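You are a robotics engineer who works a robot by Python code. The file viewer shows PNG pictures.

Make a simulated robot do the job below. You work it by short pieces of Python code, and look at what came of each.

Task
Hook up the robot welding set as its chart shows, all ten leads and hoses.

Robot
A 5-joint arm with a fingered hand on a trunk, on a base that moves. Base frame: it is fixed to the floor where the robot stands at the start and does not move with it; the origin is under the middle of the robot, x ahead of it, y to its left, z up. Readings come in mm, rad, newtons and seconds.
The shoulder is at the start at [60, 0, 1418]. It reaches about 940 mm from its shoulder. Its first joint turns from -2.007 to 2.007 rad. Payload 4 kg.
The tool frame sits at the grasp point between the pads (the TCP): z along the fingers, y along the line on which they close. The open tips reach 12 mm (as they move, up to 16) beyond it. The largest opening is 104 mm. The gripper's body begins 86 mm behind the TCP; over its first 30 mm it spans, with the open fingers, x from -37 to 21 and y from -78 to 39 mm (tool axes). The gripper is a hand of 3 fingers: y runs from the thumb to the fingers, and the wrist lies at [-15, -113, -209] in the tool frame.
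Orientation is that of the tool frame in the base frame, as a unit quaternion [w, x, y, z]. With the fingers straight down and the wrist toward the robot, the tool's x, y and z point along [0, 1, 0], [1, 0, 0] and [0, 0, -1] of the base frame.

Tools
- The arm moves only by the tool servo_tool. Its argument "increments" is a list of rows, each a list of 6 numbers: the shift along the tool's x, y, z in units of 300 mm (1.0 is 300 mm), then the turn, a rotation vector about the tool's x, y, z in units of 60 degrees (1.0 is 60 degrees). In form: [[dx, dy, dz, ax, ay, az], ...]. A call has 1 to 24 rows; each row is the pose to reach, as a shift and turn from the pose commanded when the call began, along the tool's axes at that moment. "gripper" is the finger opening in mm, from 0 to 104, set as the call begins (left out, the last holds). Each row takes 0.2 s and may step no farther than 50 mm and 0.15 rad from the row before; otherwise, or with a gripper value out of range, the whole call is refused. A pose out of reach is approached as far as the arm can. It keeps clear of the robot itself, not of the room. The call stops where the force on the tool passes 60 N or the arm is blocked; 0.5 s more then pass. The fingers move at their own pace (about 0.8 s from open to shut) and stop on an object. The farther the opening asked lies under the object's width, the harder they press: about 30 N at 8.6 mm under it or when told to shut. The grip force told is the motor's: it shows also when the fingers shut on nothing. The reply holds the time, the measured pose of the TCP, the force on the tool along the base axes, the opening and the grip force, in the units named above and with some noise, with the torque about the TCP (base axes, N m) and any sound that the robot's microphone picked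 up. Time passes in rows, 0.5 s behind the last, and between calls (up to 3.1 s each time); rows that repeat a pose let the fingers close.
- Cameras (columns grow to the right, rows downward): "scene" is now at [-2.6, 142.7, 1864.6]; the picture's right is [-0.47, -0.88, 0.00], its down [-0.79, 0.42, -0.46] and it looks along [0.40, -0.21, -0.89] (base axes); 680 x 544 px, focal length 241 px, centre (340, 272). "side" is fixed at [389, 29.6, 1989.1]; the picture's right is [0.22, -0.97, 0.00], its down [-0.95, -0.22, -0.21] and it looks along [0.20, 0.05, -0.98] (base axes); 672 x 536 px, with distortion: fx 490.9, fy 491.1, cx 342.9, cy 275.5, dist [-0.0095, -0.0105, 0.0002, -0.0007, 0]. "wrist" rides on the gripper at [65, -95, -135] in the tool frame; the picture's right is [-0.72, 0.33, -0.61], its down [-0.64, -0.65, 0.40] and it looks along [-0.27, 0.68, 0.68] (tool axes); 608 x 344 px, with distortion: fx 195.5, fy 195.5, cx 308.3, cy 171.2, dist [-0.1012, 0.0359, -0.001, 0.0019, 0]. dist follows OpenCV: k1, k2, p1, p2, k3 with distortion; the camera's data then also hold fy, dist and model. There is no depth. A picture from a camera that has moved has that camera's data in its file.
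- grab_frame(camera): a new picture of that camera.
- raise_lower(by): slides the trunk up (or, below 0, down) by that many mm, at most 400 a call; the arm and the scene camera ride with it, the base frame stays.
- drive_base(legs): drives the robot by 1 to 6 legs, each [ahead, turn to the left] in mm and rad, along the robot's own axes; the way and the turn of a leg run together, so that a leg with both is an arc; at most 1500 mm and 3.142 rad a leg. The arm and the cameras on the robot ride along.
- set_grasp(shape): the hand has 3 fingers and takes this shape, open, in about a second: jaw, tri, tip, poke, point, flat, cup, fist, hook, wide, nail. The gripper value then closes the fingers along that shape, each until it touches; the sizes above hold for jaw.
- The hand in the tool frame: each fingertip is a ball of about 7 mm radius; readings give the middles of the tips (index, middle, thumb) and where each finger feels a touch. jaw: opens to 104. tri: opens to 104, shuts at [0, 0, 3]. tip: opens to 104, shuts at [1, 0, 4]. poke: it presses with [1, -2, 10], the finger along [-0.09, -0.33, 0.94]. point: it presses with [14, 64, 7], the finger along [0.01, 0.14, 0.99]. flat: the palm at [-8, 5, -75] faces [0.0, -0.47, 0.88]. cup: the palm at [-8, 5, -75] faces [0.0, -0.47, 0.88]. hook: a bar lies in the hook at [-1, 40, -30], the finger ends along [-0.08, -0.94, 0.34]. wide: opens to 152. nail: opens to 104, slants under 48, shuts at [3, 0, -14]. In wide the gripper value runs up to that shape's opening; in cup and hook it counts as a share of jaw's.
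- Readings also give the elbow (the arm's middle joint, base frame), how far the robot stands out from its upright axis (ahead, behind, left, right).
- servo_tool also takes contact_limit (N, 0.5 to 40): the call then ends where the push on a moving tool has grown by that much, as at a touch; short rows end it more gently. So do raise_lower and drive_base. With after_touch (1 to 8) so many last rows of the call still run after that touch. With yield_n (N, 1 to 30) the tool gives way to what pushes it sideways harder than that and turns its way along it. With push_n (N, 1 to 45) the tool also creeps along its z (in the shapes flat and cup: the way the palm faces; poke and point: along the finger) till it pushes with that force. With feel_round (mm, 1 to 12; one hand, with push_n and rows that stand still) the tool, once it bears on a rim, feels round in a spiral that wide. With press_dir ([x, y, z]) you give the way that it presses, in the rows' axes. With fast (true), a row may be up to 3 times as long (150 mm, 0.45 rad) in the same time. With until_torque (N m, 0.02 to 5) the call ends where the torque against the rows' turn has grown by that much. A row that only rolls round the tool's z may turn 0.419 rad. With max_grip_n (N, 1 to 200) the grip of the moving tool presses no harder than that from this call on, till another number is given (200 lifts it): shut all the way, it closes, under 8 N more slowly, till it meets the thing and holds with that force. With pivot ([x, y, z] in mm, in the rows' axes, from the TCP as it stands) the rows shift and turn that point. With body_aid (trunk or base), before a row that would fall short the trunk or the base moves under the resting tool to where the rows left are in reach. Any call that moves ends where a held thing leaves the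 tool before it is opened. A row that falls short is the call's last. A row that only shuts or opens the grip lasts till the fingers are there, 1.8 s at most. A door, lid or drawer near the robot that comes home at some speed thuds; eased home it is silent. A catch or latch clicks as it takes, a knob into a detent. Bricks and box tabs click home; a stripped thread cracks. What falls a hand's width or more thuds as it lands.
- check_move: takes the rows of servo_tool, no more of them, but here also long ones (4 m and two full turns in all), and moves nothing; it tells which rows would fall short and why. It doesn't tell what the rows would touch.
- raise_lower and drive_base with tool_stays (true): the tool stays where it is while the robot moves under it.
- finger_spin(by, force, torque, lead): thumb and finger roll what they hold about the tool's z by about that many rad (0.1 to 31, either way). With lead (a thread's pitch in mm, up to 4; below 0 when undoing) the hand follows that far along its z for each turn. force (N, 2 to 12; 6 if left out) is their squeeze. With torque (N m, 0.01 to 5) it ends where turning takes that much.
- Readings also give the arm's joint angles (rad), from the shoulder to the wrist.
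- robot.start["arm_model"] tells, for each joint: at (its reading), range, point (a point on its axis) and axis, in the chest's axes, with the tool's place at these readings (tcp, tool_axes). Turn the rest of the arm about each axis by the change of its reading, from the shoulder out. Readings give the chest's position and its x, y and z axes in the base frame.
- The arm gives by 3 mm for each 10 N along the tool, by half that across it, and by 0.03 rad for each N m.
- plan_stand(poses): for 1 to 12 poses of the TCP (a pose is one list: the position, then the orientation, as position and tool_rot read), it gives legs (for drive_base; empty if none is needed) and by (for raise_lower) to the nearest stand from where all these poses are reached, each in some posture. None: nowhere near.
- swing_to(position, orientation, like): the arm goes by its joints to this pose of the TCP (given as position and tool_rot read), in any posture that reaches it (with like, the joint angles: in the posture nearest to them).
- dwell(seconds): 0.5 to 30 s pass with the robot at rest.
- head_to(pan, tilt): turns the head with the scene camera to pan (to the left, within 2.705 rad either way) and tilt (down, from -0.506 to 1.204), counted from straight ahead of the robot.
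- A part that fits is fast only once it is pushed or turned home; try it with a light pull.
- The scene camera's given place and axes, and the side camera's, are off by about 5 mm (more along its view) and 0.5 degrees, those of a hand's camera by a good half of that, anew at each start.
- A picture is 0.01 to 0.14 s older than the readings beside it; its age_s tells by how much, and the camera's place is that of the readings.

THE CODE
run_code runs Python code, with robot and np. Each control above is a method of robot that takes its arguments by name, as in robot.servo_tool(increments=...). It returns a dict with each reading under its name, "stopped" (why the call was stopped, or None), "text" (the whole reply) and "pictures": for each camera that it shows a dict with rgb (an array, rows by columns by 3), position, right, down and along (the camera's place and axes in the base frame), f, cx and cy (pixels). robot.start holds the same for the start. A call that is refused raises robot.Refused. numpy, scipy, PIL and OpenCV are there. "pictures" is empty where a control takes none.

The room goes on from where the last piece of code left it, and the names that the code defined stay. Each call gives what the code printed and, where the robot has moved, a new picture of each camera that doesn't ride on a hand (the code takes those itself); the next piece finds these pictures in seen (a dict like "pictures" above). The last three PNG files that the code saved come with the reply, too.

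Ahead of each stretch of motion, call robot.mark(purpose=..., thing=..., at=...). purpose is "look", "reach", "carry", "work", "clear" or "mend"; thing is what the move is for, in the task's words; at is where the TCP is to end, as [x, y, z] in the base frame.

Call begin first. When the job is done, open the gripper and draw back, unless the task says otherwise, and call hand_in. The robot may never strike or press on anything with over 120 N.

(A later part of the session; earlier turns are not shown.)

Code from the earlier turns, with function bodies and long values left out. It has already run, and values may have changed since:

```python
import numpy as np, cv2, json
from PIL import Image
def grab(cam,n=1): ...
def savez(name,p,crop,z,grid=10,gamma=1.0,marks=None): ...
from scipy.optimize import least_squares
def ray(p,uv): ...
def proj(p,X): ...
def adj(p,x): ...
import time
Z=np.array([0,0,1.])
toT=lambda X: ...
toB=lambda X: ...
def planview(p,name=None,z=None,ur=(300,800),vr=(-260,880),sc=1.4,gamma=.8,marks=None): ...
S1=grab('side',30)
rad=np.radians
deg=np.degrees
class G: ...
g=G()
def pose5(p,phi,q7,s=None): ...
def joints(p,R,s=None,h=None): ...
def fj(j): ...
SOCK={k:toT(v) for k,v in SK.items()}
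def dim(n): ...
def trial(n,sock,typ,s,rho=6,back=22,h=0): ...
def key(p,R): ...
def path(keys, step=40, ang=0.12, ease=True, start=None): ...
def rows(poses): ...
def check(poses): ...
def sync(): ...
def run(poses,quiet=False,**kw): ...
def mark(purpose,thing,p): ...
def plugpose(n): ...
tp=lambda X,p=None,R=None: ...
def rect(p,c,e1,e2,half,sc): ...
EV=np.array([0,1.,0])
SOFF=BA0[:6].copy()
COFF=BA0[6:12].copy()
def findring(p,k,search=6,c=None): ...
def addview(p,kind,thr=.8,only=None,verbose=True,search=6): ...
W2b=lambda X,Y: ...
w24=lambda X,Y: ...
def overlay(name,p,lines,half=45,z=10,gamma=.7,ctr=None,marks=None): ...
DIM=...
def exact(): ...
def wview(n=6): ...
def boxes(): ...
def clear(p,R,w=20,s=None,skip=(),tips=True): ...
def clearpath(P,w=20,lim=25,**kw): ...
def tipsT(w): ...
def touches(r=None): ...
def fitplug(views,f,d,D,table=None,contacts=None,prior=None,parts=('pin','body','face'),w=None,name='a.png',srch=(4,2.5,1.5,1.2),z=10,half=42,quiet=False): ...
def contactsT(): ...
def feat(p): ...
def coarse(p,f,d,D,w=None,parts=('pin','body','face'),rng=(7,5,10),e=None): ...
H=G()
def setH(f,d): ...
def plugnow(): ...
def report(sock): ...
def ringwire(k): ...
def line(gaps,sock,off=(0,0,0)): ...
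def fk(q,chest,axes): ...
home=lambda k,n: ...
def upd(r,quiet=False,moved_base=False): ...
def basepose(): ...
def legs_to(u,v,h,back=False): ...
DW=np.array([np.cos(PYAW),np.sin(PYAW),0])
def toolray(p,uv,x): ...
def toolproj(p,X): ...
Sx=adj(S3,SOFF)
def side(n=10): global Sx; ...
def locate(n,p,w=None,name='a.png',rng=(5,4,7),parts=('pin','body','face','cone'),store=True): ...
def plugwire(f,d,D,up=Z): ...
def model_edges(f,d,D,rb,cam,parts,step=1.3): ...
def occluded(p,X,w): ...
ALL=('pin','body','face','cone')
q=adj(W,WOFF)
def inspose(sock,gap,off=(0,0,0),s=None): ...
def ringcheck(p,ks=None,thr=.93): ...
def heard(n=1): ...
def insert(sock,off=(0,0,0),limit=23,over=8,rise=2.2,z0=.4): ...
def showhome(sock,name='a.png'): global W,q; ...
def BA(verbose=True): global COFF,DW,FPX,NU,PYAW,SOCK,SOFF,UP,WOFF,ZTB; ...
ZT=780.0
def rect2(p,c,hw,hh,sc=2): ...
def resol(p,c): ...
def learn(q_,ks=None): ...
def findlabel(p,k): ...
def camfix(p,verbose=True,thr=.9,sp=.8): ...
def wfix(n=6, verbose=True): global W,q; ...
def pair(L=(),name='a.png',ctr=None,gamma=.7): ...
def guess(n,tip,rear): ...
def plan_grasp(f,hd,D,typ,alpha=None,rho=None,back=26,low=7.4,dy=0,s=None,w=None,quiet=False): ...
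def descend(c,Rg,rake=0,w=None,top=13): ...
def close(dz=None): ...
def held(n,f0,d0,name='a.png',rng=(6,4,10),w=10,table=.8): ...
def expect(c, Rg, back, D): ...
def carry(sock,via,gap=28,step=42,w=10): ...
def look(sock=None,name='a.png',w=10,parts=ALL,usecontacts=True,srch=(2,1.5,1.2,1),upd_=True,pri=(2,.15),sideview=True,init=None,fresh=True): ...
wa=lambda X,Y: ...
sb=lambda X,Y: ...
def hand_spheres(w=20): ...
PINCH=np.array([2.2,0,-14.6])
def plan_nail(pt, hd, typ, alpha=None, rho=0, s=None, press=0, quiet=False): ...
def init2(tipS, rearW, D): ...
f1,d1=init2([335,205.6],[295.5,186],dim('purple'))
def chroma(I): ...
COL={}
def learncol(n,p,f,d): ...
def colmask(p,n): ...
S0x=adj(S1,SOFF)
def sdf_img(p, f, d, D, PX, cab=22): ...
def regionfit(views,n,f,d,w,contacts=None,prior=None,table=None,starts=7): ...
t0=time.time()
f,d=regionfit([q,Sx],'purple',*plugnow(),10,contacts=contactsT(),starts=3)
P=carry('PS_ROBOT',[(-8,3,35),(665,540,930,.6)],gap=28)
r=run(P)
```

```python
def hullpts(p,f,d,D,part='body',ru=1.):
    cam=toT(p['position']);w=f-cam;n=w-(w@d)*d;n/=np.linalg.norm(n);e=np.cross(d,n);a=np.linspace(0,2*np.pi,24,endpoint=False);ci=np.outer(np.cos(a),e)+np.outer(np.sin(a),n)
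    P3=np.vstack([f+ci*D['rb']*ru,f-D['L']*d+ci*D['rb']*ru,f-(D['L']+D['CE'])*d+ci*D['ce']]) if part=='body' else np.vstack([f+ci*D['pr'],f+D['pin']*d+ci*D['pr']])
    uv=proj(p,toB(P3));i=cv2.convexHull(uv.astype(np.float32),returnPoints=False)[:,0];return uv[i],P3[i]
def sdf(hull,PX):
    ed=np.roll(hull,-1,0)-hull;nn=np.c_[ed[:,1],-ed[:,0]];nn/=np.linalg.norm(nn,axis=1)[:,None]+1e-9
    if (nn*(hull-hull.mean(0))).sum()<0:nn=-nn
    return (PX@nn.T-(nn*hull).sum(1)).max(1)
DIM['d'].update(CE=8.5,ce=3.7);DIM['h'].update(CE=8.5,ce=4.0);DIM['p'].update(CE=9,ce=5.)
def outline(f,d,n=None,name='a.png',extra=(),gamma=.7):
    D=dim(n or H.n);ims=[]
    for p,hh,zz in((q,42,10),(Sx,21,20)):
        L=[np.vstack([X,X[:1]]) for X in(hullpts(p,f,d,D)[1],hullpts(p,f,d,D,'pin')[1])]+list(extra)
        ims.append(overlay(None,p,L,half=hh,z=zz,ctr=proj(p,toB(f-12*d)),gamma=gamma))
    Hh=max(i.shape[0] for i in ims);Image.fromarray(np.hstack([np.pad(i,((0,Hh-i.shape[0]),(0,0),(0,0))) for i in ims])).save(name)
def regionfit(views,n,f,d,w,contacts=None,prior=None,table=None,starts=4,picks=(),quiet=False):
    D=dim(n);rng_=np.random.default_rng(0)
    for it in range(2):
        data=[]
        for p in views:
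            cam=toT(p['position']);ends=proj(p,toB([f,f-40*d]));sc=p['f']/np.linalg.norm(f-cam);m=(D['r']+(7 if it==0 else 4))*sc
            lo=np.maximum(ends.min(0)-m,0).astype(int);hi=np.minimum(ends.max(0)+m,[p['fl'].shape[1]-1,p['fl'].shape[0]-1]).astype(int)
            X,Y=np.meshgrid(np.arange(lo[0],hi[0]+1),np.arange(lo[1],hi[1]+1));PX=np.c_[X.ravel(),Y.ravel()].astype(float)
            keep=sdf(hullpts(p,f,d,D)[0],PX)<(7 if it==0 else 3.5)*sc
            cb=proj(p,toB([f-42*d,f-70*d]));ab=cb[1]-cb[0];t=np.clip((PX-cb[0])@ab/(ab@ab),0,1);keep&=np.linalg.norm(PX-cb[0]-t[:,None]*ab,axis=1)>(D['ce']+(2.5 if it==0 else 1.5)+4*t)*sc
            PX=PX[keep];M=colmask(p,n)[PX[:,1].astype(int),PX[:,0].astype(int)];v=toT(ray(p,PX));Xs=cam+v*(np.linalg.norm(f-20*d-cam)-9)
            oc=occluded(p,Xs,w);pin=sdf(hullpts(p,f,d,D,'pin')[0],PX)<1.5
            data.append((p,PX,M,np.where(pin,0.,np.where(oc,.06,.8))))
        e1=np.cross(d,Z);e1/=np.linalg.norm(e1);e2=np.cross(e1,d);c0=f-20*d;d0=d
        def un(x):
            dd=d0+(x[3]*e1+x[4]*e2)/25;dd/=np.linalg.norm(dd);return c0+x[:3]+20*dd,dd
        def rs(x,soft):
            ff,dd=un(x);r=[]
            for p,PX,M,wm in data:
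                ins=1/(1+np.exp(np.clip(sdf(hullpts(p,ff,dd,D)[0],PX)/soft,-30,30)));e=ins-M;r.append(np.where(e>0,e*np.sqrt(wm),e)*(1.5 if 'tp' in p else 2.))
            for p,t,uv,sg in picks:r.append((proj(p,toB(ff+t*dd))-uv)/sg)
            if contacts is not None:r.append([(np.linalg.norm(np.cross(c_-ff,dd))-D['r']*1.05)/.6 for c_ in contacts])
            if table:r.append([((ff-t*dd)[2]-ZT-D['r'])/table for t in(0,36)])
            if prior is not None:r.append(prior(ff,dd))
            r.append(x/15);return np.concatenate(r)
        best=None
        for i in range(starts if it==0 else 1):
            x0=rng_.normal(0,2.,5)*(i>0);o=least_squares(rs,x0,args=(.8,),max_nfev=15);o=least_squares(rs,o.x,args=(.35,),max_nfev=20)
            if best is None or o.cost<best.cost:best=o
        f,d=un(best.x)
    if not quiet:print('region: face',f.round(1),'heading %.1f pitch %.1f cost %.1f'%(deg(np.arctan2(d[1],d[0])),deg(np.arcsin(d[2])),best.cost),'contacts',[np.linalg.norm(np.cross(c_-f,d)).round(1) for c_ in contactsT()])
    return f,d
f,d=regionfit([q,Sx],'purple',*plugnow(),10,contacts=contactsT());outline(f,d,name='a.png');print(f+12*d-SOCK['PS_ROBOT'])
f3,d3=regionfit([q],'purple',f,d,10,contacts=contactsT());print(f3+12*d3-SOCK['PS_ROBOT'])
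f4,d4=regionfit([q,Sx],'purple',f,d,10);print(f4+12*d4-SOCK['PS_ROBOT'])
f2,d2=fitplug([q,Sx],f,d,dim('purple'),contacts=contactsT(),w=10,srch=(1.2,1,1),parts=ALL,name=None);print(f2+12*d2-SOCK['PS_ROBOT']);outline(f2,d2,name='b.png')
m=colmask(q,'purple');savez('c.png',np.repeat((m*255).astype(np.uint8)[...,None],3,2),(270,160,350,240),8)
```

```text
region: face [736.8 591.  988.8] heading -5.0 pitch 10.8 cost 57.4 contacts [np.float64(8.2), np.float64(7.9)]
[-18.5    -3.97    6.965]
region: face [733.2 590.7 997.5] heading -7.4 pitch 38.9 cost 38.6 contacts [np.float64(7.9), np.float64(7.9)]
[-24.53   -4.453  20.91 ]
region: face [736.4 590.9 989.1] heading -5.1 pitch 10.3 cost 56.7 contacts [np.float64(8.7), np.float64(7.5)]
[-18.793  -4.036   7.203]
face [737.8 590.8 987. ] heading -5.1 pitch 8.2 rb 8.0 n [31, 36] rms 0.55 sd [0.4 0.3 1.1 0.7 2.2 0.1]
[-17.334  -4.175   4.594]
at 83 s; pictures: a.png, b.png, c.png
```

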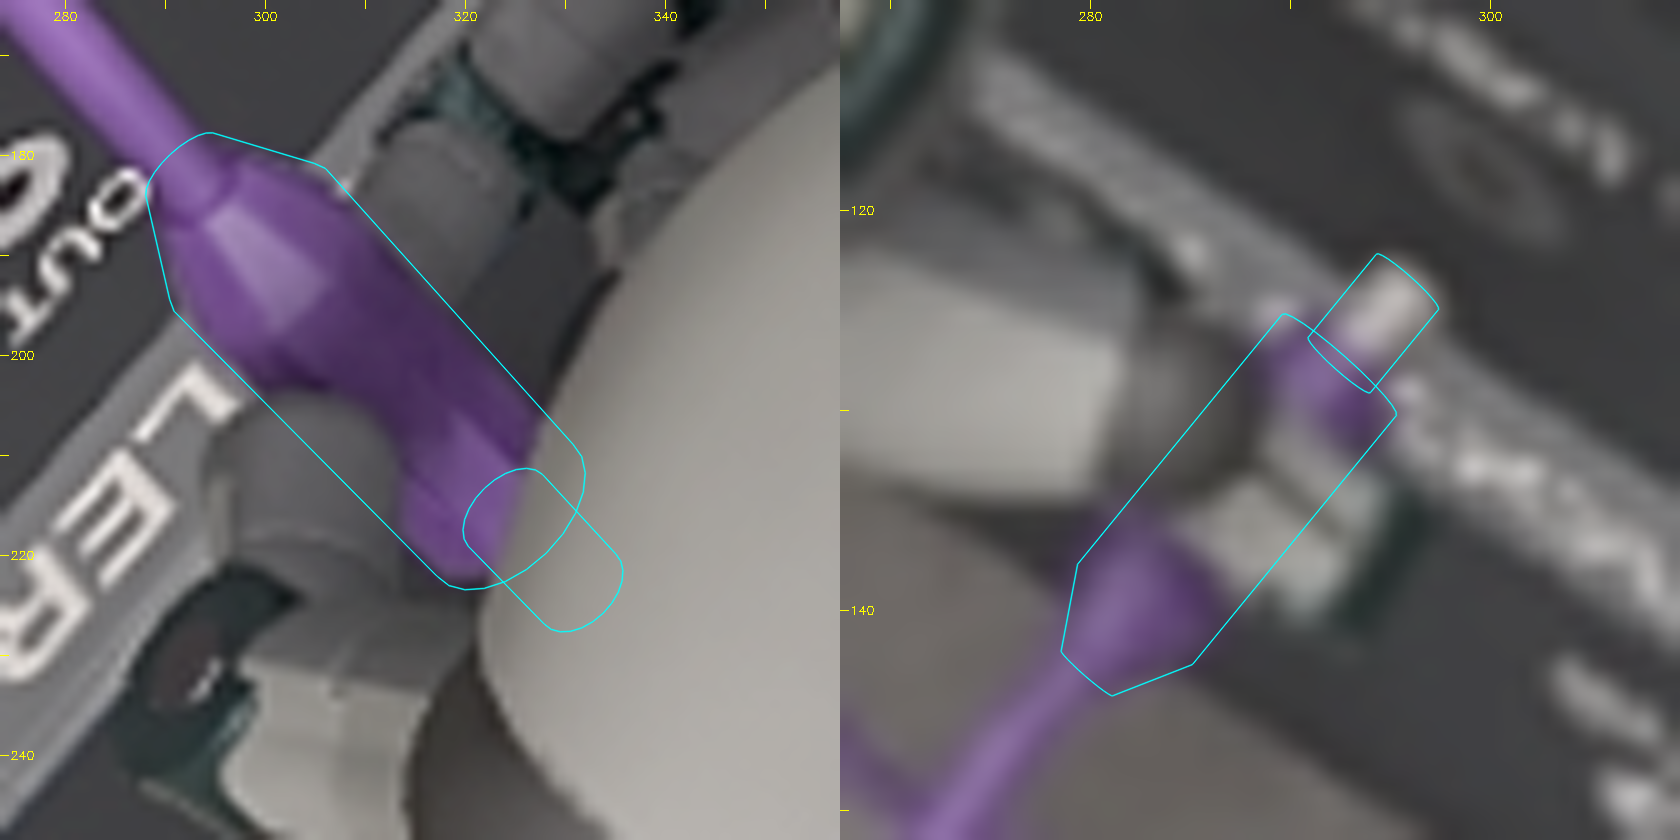

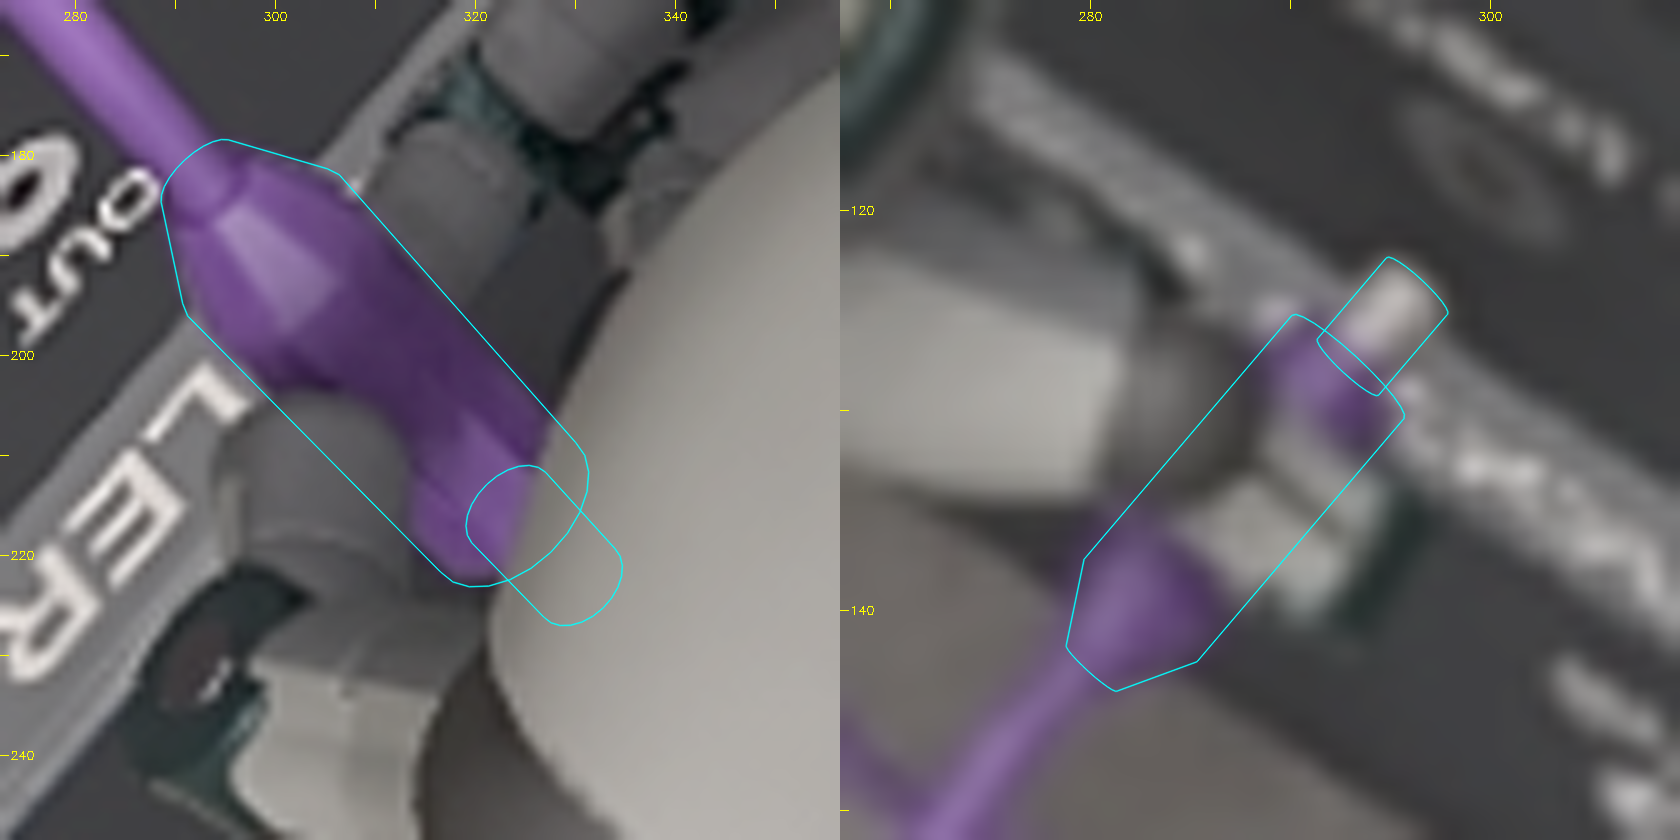

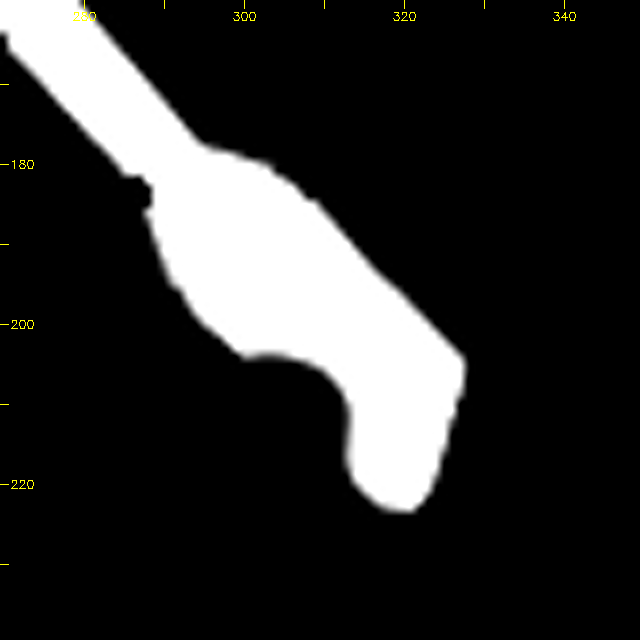

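```python
fm,dm=(f+f2)/2,(d+d2)/np.linalg.norm(d+d2);setH(fm,dm);print(H.f,H.d)
def clear_list(p,R,w=10,lim=14):
    S=hand_spheres(w);C=p+S[:,:3]@R.T;out=[]
    for i in range(len(S)):
        dd=min(np.linalg.norm(np.maximum(0,np.maximum(lo-C[i],C[i]-hi)))-S[i,3] for k,(lo,hi) in boxes().items() if k!='table')
        if dd<lim:out.append((i,S[i,:3].round().tolist(),round(dd,1)))
    return out
for t in (0,4,8):
    H.tilt=t;p1,R1=inspose('PS_ROBOT',0);print(t,fj(joints(p1,R1)),clear_list(p1,R1))
savez('a.png',Sx,(225,50,330,170),8,gamma=.6,marks=proj(Sx,tp(hand_spheres(10)[:,:3])))
C3=adj(grab('scene',10),COFF);c_=proj(C3,tp([0,0,-60]));savez('b.png',C3,(c_[0]-45,c_[1]-55,c_[0]+45,c_[1]+40),10,gamma=.6,marks=proj(C3,toB([fm,fm+12*dm,fm-44*dm])))
```

```text
[-16.138  -0.243 -10.845] [-0.979  0.028  0.203]
0 D621 r620 radial-3 j1 -3 j2 1.03 j4 1.17 j6 0.76 roll-98 pitch80 [(0, [2.0, 13.0, -14.0], np.float64(11.5)), (1, [3.0, 19.0, -18.0], np.float64(11.6)), (2, [3.0, 26.0, -21.0], np.float64(11.8)), (8, [-8.0, -5.0, -47.0], np.float64(7.7)), (9, [-8.0, 1.0, -34.0], np.float64(3.8)), (10, [-9.0, 12.0, -31.0], np.float64(2.4)), (11, [-11.0, 25.0, -32.0], np.float64(-0.2)), (12, [-12.0, 27.0, -45.0], np.float64(1.5)), (13, [-12.0, 28.0, -60.0], np.float64(1.9)), (14, [-13.0, 29.0, -74.0], np.float64(2.3)), (15, [2.0, -13.0, -15.0], np.float64(11.1)), (16, [2.0, -20.0, -17.0], np.float64(10.8)), (17, [2.0, -27.0, -18.0], np.float64(10.5)), (18, [2.0, -34.0, -20.0], np.float64(10.2)), (19, [2.0, -38.0, -35.0], np.float64(13.9)), (24, [-4.0, 12.0, -88.0], np.float64(2.5)), (25, [-5.0, -6.0, -95.0], np.float64(2.7)), (26, [-5.0, -24.0, -101.0], np.float64(2.9)), (27, [-6.0, -42.0, -108.0], np.float64(3.1)), (28, [-15.0, -44.0, -117.0], np.float64(-9.9)), (29, [-15.0, -62.0,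 -140.0], np.float64(-7.0)), (30, [-15.0, -79.0, -163.0], np.float64(0.1))]
4 D606 r605 radial-3 j1 -3 j2 0.99 j4 1.26 j6 0.64 roll-98 pitch76 [(0, [2.0, 13.0, -14.0], np.float64(10.8)), (1, [3.0, 19.0, -18.0], np.float64(10.9)), (2, [3.0, 26.0, -21.0], np.float64(10.9)), (8, [-8.0, -5.0, -47.0], np.float64(9.7)), (9, [-8.0, 1.0, -34.0], np.float64(4.9)), (10, [-9.0, 12.0, -31.0], np.float64(2.9)), (11, [-11.0, 25.0, -32.0], np.float64(-0.2)), (12, [-12.0, 27.0, -45.0], np.float64(2.0)), (13, [-12.0, 28.0, -60.0], np.float64(3.2)), (14, [-13.0, 29.0, -74.0], np.float64(4.4)), (15, [2.0, -13.0, -15.0], np.float64(11.6)), (16, [2.0, -20.0, -17.0], np.float64(11.7)), (17, [2.0, -27.0, -18.0], np.float64(11.8)), (18, [2.0, -34.0, -20.0], np.float64(11.9)), (24, [-4.0, 12.0, -88.0], np.float64(5.9)), (25, [-5.0, -6.0, -95.0], np.float64(7.2)), (26, [-5.0, -24.0, -101.0], np.float64(8.5)), (27, [-6.0, -42.0, -108.0], np.float64(9.9)), (28, [-15.0, -44.0, -117.0], np.float64(-2.3)), (29, [-15.0, -62.0, -140.0], np.float64(2.5)), (30, [-15.0, -79.0, -163.0], np.float64(9.5))]
8 D591 r589 radial-3 j1 -3 j2 0.96 j4 1.34 j6 0.52 roll-98 pitch72 [(0, [2.0, 13.0, -14.0], np.float64(10.1)), (1, [3.0, 19.0, -18.0], np.float64(10.0)), (2, [3.0, 26.0, -21.0], np.float64(10.0)), (3, [4.0, 32.0, -32.0], np.float64(13.5)), (8, [-8.0, -5.0, -47.0], np.float64(11.6)), (9, [-8.0, 1.0, -34.0], np.float64(5.9)), (10, [-9.0, 12.0, -31.0], np.float64(3.3)), (11, [-11.0, 25.0, -32.0], np.float64(-0.3)), (12, [-12.0, 27.0, -45.0], np.float64(2.6)), (13, [-12.0, 28.0, -60.0], np.float64(4.4)), (14, [-13.0, 29.0, -74.0], np.float64(6.3)), (15, [2.0, -13.0, -15.0], np.float64(12.0)), (16, [2.0, -20.0, -17.0], np.float64(12.5)), (17, [2.0, -27.0, -18.0], np.float64(13.0)), (18, [2.0, -34.0, -20.0], np.float64(13.5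)), (24, [-4.0, 12.0, -88.0], np.float64(9.1)), (25, [-5.0, -6.0, -95.0], np.float64(11.5)), (28, [-15.0, -44.0, -117.0], np.float64(5.0)), (29, [-15.0, -62.0, -140.0], np.float64(11.8))]
at 83 s; pictures: a.png, b.png
```

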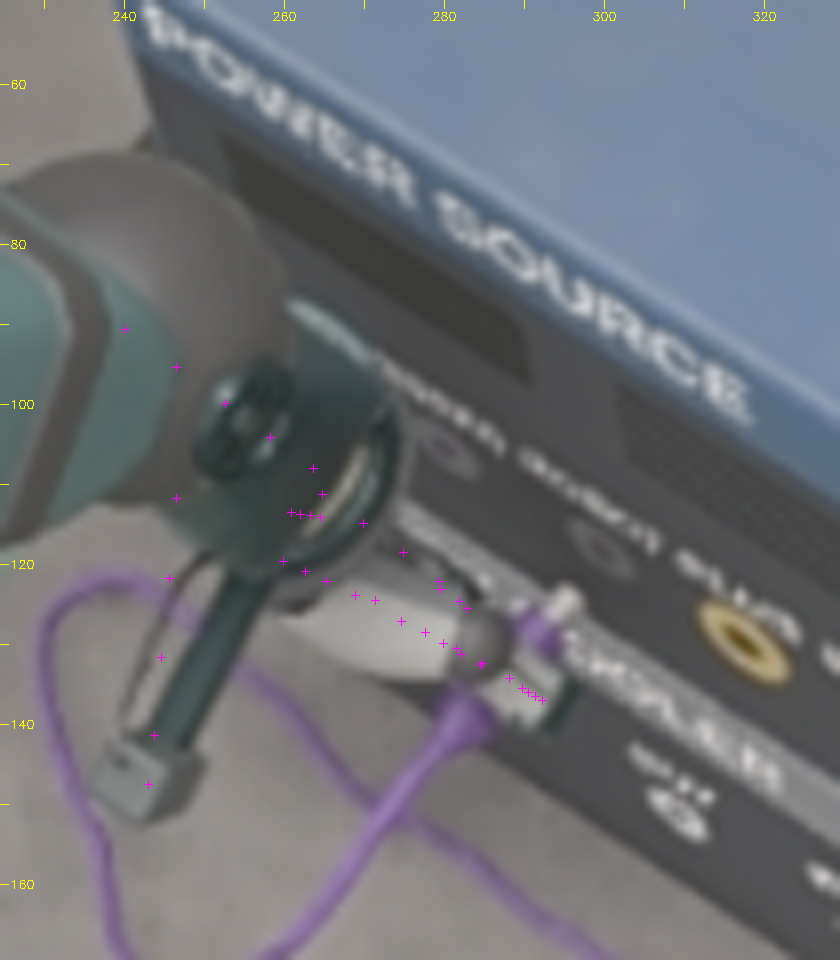

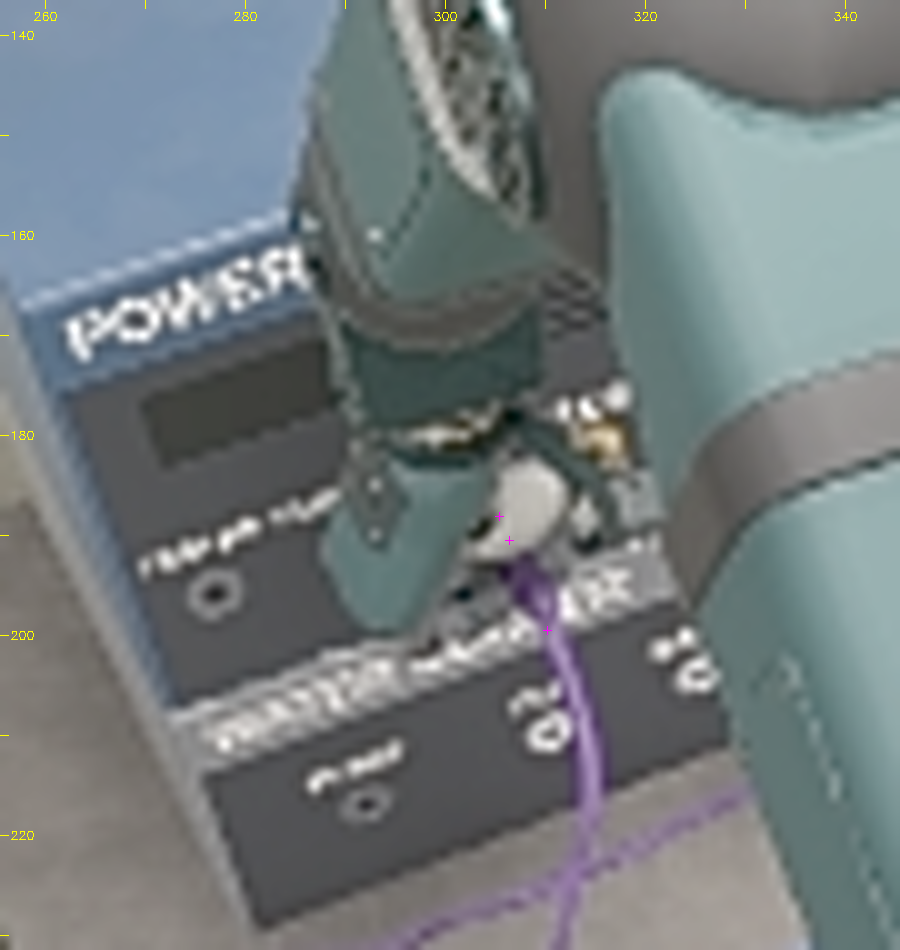

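```python
import inspect, time
names=[k for k,v in globals().items() if callable(v) and getattr(v,'__module__',None) in (None,'__main__',__name__) and not k.startswith('_')]
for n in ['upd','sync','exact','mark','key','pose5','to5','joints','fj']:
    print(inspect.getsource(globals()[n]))
wfix();side()
savez('b.png',q,(0,0,608,344),2,grid=0,gamma=.75)
planview(Sx,'c.png')
f,d=plugnow();report('PS_ROBOT')
outline(f,d,name='a.png')
print(g.r['text'])
```

```text
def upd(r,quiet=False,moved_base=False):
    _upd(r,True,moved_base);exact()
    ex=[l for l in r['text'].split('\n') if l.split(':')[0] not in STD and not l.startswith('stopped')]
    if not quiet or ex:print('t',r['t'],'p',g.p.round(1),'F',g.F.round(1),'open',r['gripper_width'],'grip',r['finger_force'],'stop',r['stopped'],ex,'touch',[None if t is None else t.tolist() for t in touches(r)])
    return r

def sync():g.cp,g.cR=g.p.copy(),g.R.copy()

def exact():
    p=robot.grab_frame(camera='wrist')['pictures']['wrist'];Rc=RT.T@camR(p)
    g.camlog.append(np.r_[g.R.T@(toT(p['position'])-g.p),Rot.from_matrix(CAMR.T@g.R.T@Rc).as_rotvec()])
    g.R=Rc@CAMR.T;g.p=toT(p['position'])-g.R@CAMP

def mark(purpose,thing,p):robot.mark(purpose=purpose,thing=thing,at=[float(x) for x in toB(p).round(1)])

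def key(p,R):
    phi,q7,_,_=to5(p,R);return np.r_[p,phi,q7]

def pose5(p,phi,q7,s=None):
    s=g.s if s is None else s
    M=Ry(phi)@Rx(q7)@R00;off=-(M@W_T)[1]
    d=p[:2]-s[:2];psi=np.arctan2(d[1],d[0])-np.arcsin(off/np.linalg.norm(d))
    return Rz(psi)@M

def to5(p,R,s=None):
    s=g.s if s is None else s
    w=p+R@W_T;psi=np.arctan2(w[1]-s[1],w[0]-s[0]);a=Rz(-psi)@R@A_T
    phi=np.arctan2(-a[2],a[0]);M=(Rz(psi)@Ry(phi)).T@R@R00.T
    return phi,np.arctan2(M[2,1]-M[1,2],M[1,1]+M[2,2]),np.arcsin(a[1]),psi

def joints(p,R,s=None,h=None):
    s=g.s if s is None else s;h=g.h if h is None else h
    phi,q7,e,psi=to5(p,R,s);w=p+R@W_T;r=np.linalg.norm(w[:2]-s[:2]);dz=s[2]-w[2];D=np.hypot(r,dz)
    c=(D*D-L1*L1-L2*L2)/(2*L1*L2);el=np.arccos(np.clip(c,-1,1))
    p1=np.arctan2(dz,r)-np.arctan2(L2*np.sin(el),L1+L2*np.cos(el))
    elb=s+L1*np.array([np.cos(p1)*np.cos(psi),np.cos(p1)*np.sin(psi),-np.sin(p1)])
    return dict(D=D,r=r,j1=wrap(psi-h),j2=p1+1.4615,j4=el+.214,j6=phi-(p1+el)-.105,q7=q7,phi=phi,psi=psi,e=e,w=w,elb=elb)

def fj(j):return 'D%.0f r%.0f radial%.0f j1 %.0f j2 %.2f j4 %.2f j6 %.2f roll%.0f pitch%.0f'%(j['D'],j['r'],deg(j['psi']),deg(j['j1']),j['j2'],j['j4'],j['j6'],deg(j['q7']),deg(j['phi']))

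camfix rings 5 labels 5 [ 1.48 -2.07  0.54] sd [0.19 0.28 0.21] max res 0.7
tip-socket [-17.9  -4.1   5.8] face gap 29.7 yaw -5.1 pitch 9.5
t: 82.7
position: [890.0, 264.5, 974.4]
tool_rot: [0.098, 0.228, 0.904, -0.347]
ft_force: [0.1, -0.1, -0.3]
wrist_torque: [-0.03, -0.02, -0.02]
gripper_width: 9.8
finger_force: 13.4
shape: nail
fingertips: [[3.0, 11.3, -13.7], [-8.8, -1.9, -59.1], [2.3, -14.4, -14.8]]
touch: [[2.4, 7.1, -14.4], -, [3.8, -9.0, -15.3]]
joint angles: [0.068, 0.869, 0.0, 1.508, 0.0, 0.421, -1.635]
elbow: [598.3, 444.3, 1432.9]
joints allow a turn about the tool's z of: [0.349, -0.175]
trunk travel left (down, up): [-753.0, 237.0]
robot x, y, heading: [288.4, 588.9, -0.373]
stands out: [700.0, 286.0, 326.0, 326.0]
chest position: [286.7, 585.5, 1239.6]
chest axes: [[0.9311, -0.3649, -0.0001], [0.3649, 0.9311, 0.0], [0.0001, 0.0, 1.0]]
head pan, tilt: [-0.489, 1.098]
at 83 s; pictures: b.png, c.png, a.png
```

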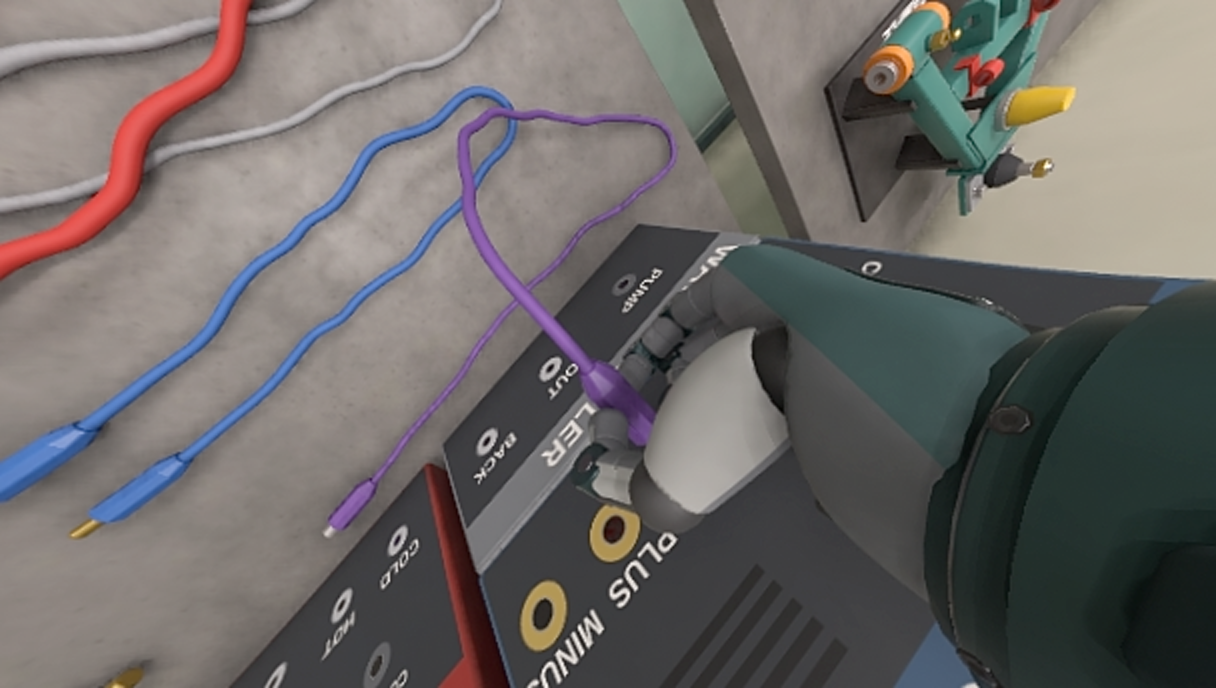

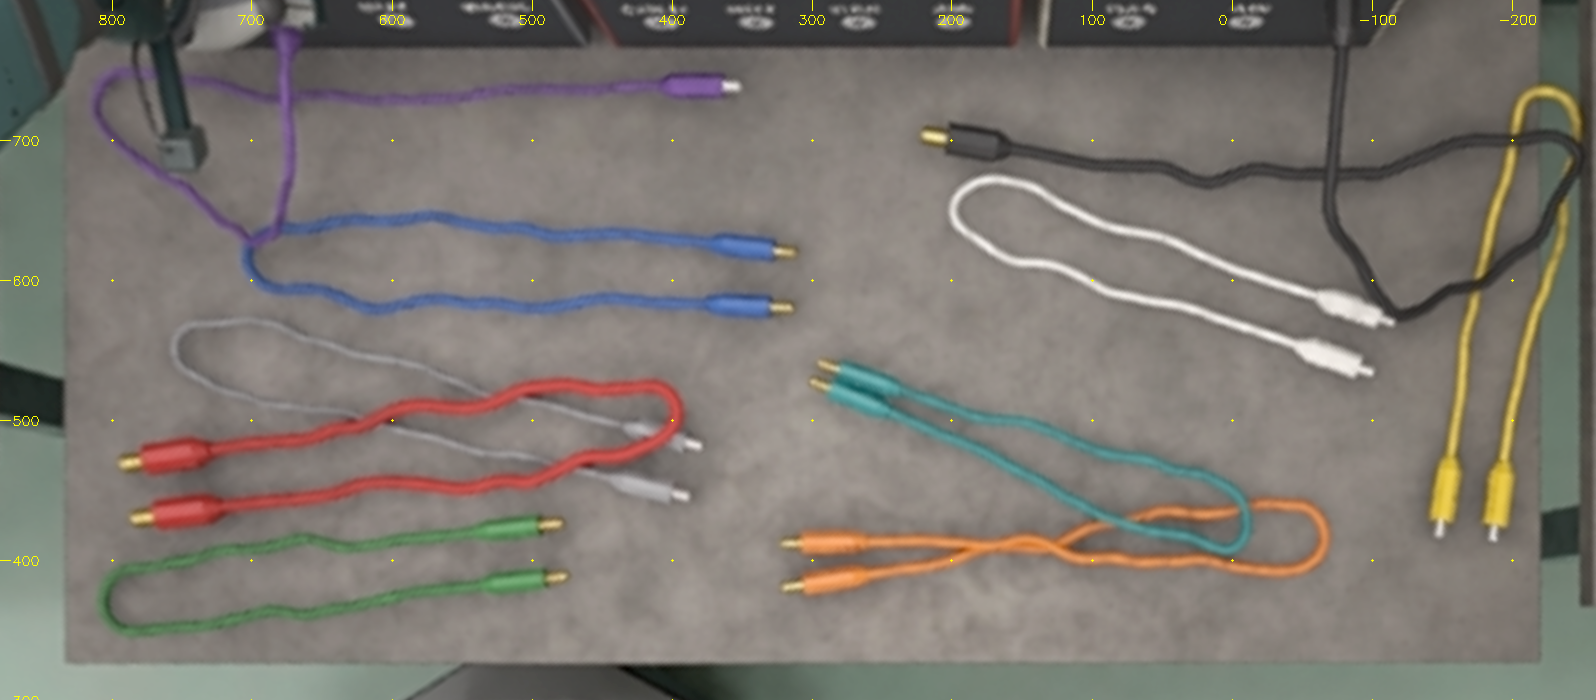

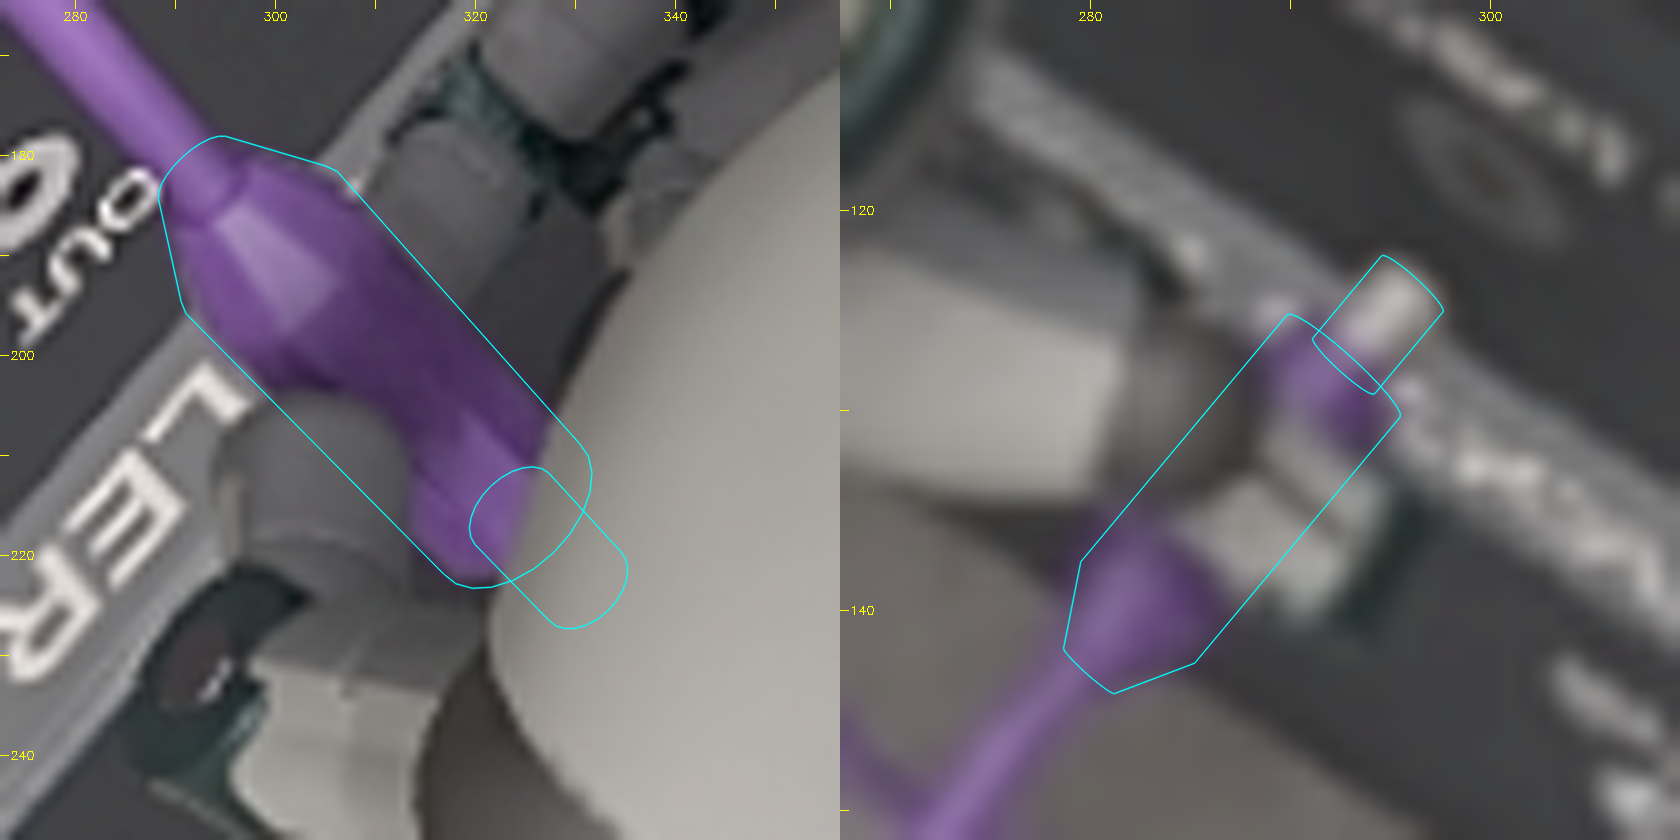

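```python
def enter(sock,off=(0,0,0),limit=5,depth=5.5,z0=0.,fine=1.4):
    sync();pin=dim(H.n)['pin'];f,d=plugnow();gap=(SOCK[sock]-f)@DW;off=np.array(off,float)+Z*z0
    P=[]
    if gap>pin+4:
        k1=key(*inspose(sock,pin+2.5,off));k0=key(g.cp,g.cR)
        n=max(2,int(np.ceil(np.linalg.norm(k1[:3]-k0[:3])/4.8)),int(np.ceil(np.abs(k1[3:]-k0[3:]).max()/.05)))
        for i in range(1,n+1):
            a=i/n;b=min(1,a*1.3);k=k0+(k1-k0)*np.array([a,b,b,b,b]);P.append((k[:3],pose5(k[:3],k[3],k[4])))
        gap=pin+2.5
    P+=[inspose(sock,x,off) for x in np.linspace(gap,pin-depth,int(np.ceil((gap-pin+depth)/fine))+1)[1:]]
    mark('work',H.n.rstrip('12')+' lead',inspose(sock,0)[0])
    r=run(P,contact_limit=limit);report(sock);print(heard(),r['fingertips']);return r
for t in (4,6,8):
    H.tilt=t
    for gp in (12,6,0):
        p_,R_=inspose('PS_ROBOT',gp);print(t,gp,fj(joints(p_,R_)),clear_list(p_,R_,10,6))
H.tilt=7
r=enter('PS_ROBOT')
wfix();side();f,d=plugnow();report('PS_ROBOT');outline(f,d,name='a.png')
savez('b.png',q,(0,0,608,344),2,grid=0,gamma=.75)
```

```text
4 12 D594 r593 radial-3 j1 -3 j2 0.96 j4 1.33 j6 0.61 roll-98 pitch76 []
4 6 D600 r599 radial-3 j1 -3 j2 0.97 j4 1.29 j6 0.63 roll-98 pitch76 [(11, [-11.0, 25.0, -32.0], np.float64(5.8)), (28, [-15.0, -44.0, -117.0], np.float64(3.7))]
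4 0 D606 r605 radial-3 j1 -3 j2 0.99 j4 1.26 j6 0.64 roll-98 pitch76 [(9, [-8.0, 1.0, -34.0], np.float64(4.9)), (10, [-9.0, 12.0, -31.0], np.float64(2.9)), (11, [-11.0, 25.0, -32.0], np.float64(-0.2)), (12, [-12.0, 27.0, -45.0], np.float64(2.0)), (13, [-12.0, 28.0, -60.0], np.float64(3.2)), (14, [-13.0, 29.0, -74.0], np.float64(4.4)), (24, [-4.0, 12.0, -88.0], np.float64(5.9)), (28, [-15.0, -44.0, -117.0], np.float64(-2.3)), (29, [-15.0, -62.0, -140.0], np.float64(2.5))]
6 12 D586 r585 radial-3 j1 -3 j2 0.94 j4 1.36 j6 0.55 roll-98 pitch74 []
6 6 D592 r591 radial-3 j1 -3 j2 0.96 j4 1.33 j6 0.57 roll-98 pitch74 [(11, [-11.0, 25.0, -32.0], np.float64(5.8))]
6 0 D598 r597 radial-3 j1 -3 j2 0.97 j4 1.30 j6 0.58 roll-98 pitch74 [(9, [-8.0, 1.0, -34.0], np.float64(5.4)), (10, [-9.0, 12.0, -31.0], np.float64(3.1)), (11, [-11.0, 25.0, -32.0], np.float64(-0.2)), (12, [-12.0, 27.0, -45.0], np.float64(2.3)), (13, [-12.0, 28.0, -60.0], np.float64(3.8)), (14, [-13.0, 29.0, -74.0], np.float64(5.4)), (28, [-15.0, -44.0, -117.0], np.float64(1.4))]
8 12 D579 r577 radial-3 j1 -3 j2 0.93 j4 1.40 j6 0.49 roll-98 pitch72 []
8 6 D585 r583 radial-3 j1 -3 j2 0.94 j4 1.37 j6 0.51 roll-98 pitch72 [(11, [-11.0, 25.0, -32.0], np.float64(5.7))]
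8 0 D591 r589 radial-3 j1 -3 j2 0.96 j4 1.34 j6 0.52 roll-98 pitch72 [(9, [-8.0, 1.0, -34.0], np.float64(5.9)), (10, [-9.0, 12.0, -31.0], np.float64(3.3)), (11, [-11.0, 25.0, -32.0], np.float64(-0.3)), (12, [-12.0, 27.0, -45.0], np.float64(2.6)), (13, [-12.0, 28.0, -60.0], np.float64(4.4)), (28, [-15.0, -44.0, -117.0], np.float64(5.0))]
t 85.0 p [743.4 585.  970.7] F [-3.   0.1 -0.7] open 9.8 grip 28.8 stop stopped in row 9: the force on the tool changed by as much as was asked; the commanded pose now lies on the row's line, as far along as the tool got [] touch [[2.6, 7.2, -12.6], None, [4.0, -9.2, -15.1]]
tip-socket [ 0.4 -0.9  1. ] face gap 11.5 yaw -0.2 pitch 7.0
[] [[4.3, 10.4, -13.9], [-8.8, -1.9, -59.1], [1.7, -13.0, -15.7]]
camfix rings 5 labels 6 [ 0.74 -1.79  0.27] sd [0.17 0.27 0.2 ] max res 0.9
tip-socket [-0.2  0.9  0.6] face gap 12.1 yaw -0.2 pitch 7.0
at 85 s; pictures: scene, side, a.png, b.png
```

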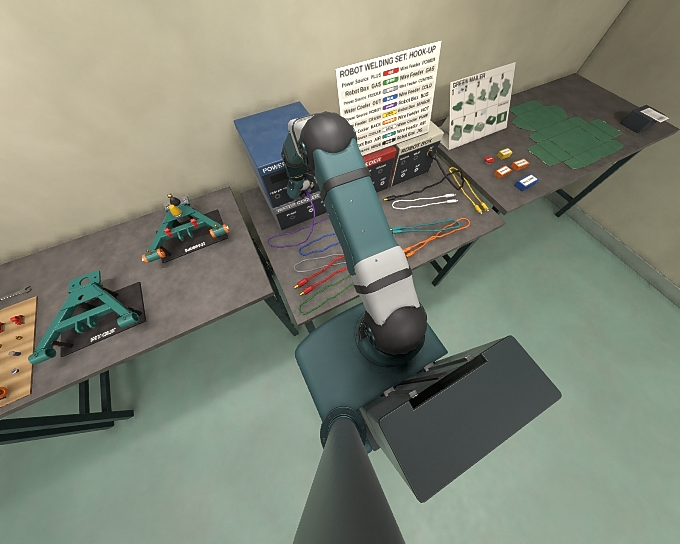

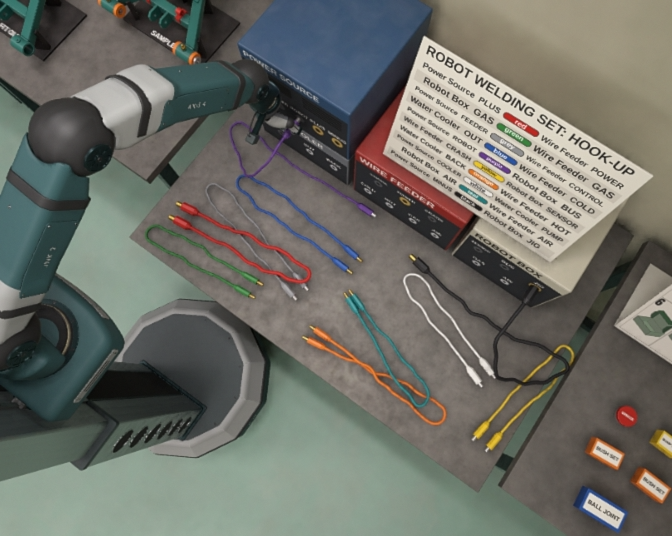

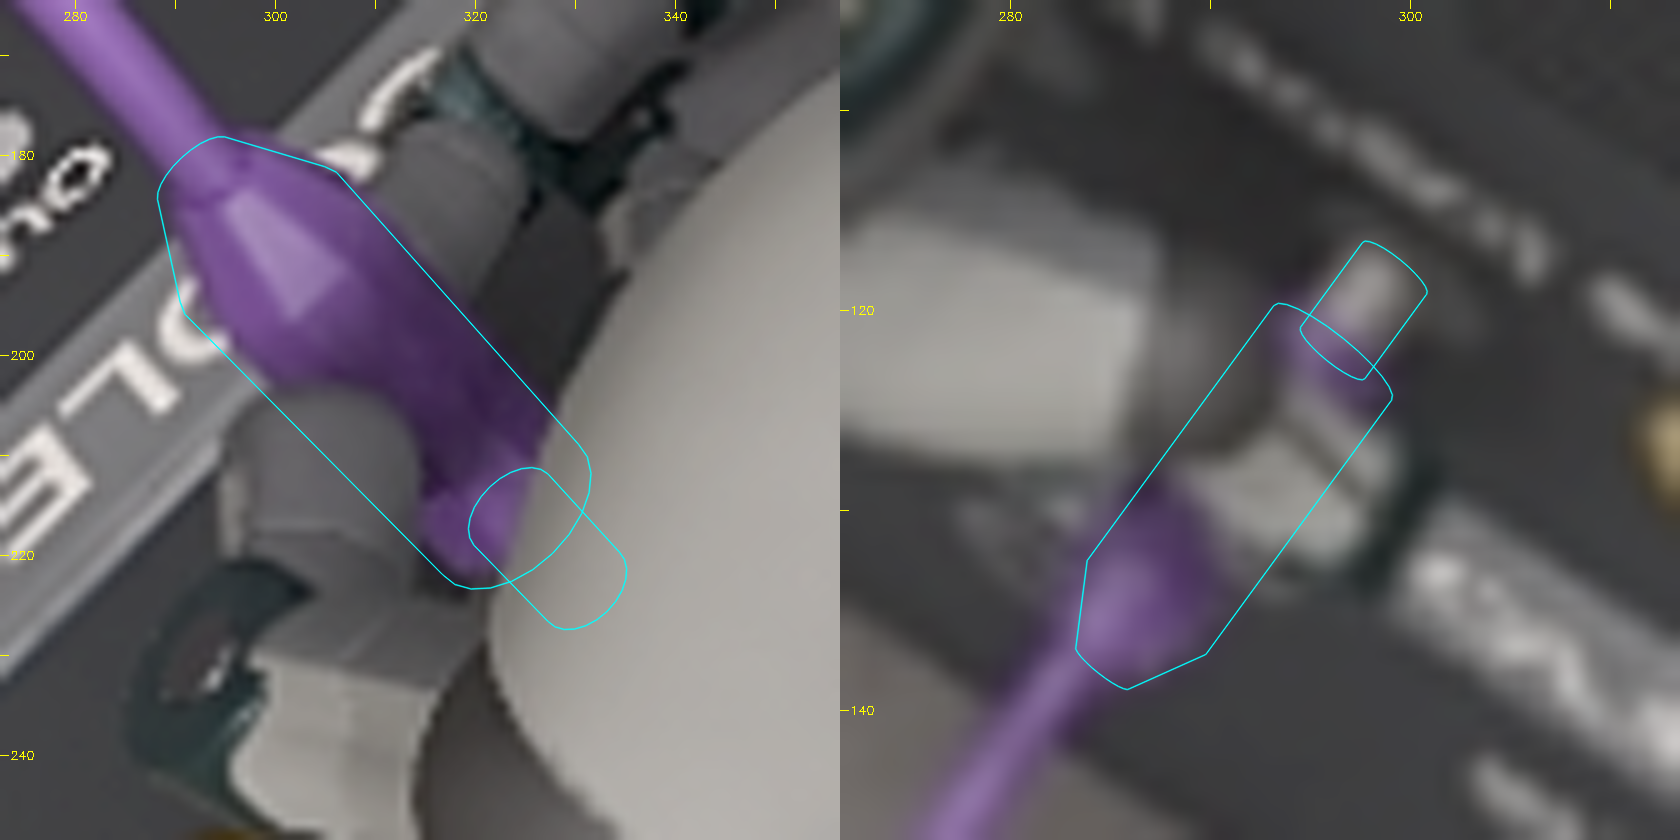

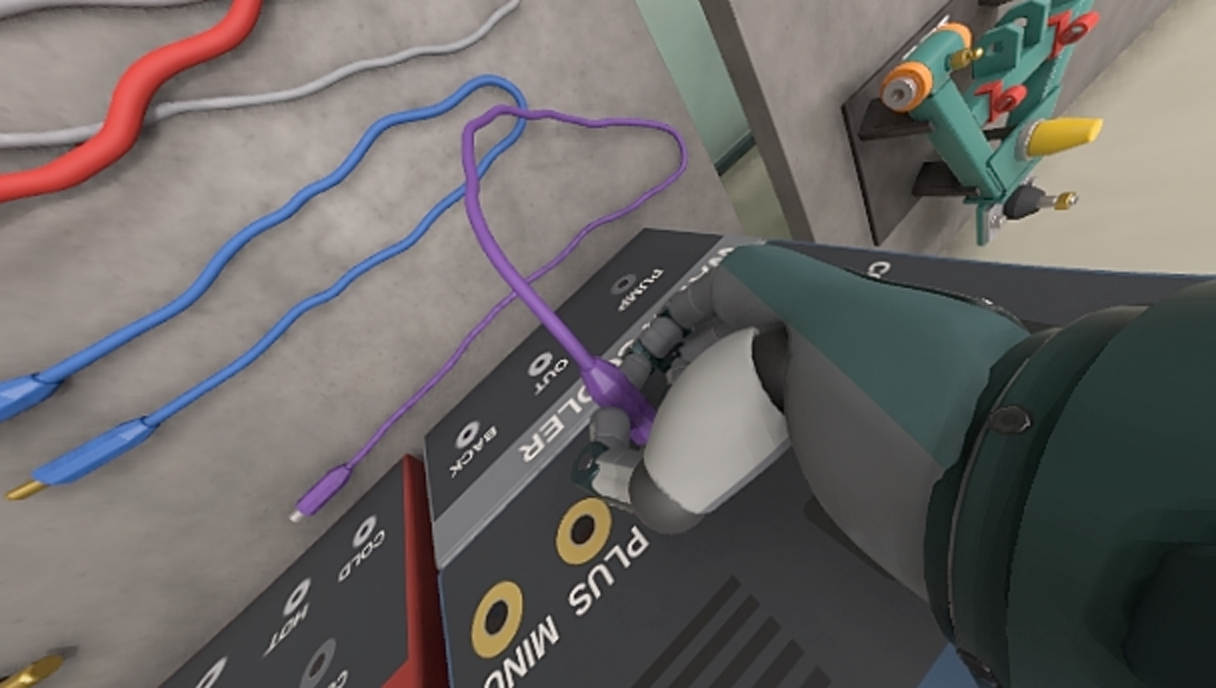

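```python
side(30)
S=SOCK['PS_ROBOT'];th=np.linspace(0,2*np.pi,40)
circ=lambda c,r:c+r*(np.cos(th)[:,None]*EV+np.sin(th)[:,None]*Z)
ctr=proj(Sx,toB(S))
def enh(p,ctr,half=12,z=40,lo=30,hi=190,L=()):
    x0,y0=int(ctr[0]-half),int(ctr[1]-half);I=p['fl'][y0:y0+2*half,x0:x0+2*half]
    I=np.clip((I-lo)/(hi-lo),0,1)**.65*255;im=cv2.resize(I.astype(np.float32),None,fx=z,fy=z,interpolation=cv2.INTER_CUBIC).clip(0,255).astype(np.uint8).copy()
    for l in L:cv2.polylines(im,[((proj(p,toB(l))-[x0,y0]+.5)*z*16).astype(np.int32)],False,(0,255,255),1,cv2.LINE_AA,4)
    return im
D=dim('purple2')
im1=enh(Sx,ctr,10,36);im2=enh(Sx,ctr,10,36,L=[circ(S,4.5),circ(S,11.7),np.array([S,S-DW*12]),circ(S-DW*12,4.5),circ(S-DW*12,7.9)])
Image.fromarray(np.hstack([im1,im2])).save('a.png')
f,d=plugnow()
f1,d1=regionfit([q,Sx],'purple2',f,d,10,contacts=contactsT())
print((f1+12*d1-S).round(1))
f2,d2=fitplug([q,Sx],f1,d1,D,contacts=contactsT(),w=10,srch=(1.5,1.2,1),parts=ALL,name='b.png')
print((f2+12*d2-S).round(1))
print(g.r['ft_force'],g.r['wrist_torque'])
```

```text
region: face [754.6 595.5 985.2] heading -0.8 pitch 10.1 cost 78.3 contacts [np.float64(8.7), np.float64(8.5)]
[-0.6  1.4  3.2]
face [754.4 595.6 983.2] heading -0.3 pitch 5.3 rb 8.0 n [29, 37] rms 0.63 sd [0.4 0.3 0.9 0.7 2.1 0.1]
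[-0.7  1.6  0.3]
[-2.7, 1.2, -0.7] [-0.01, -0.07, 0.01]
at 85 s; pictures: a.png, b.png
```

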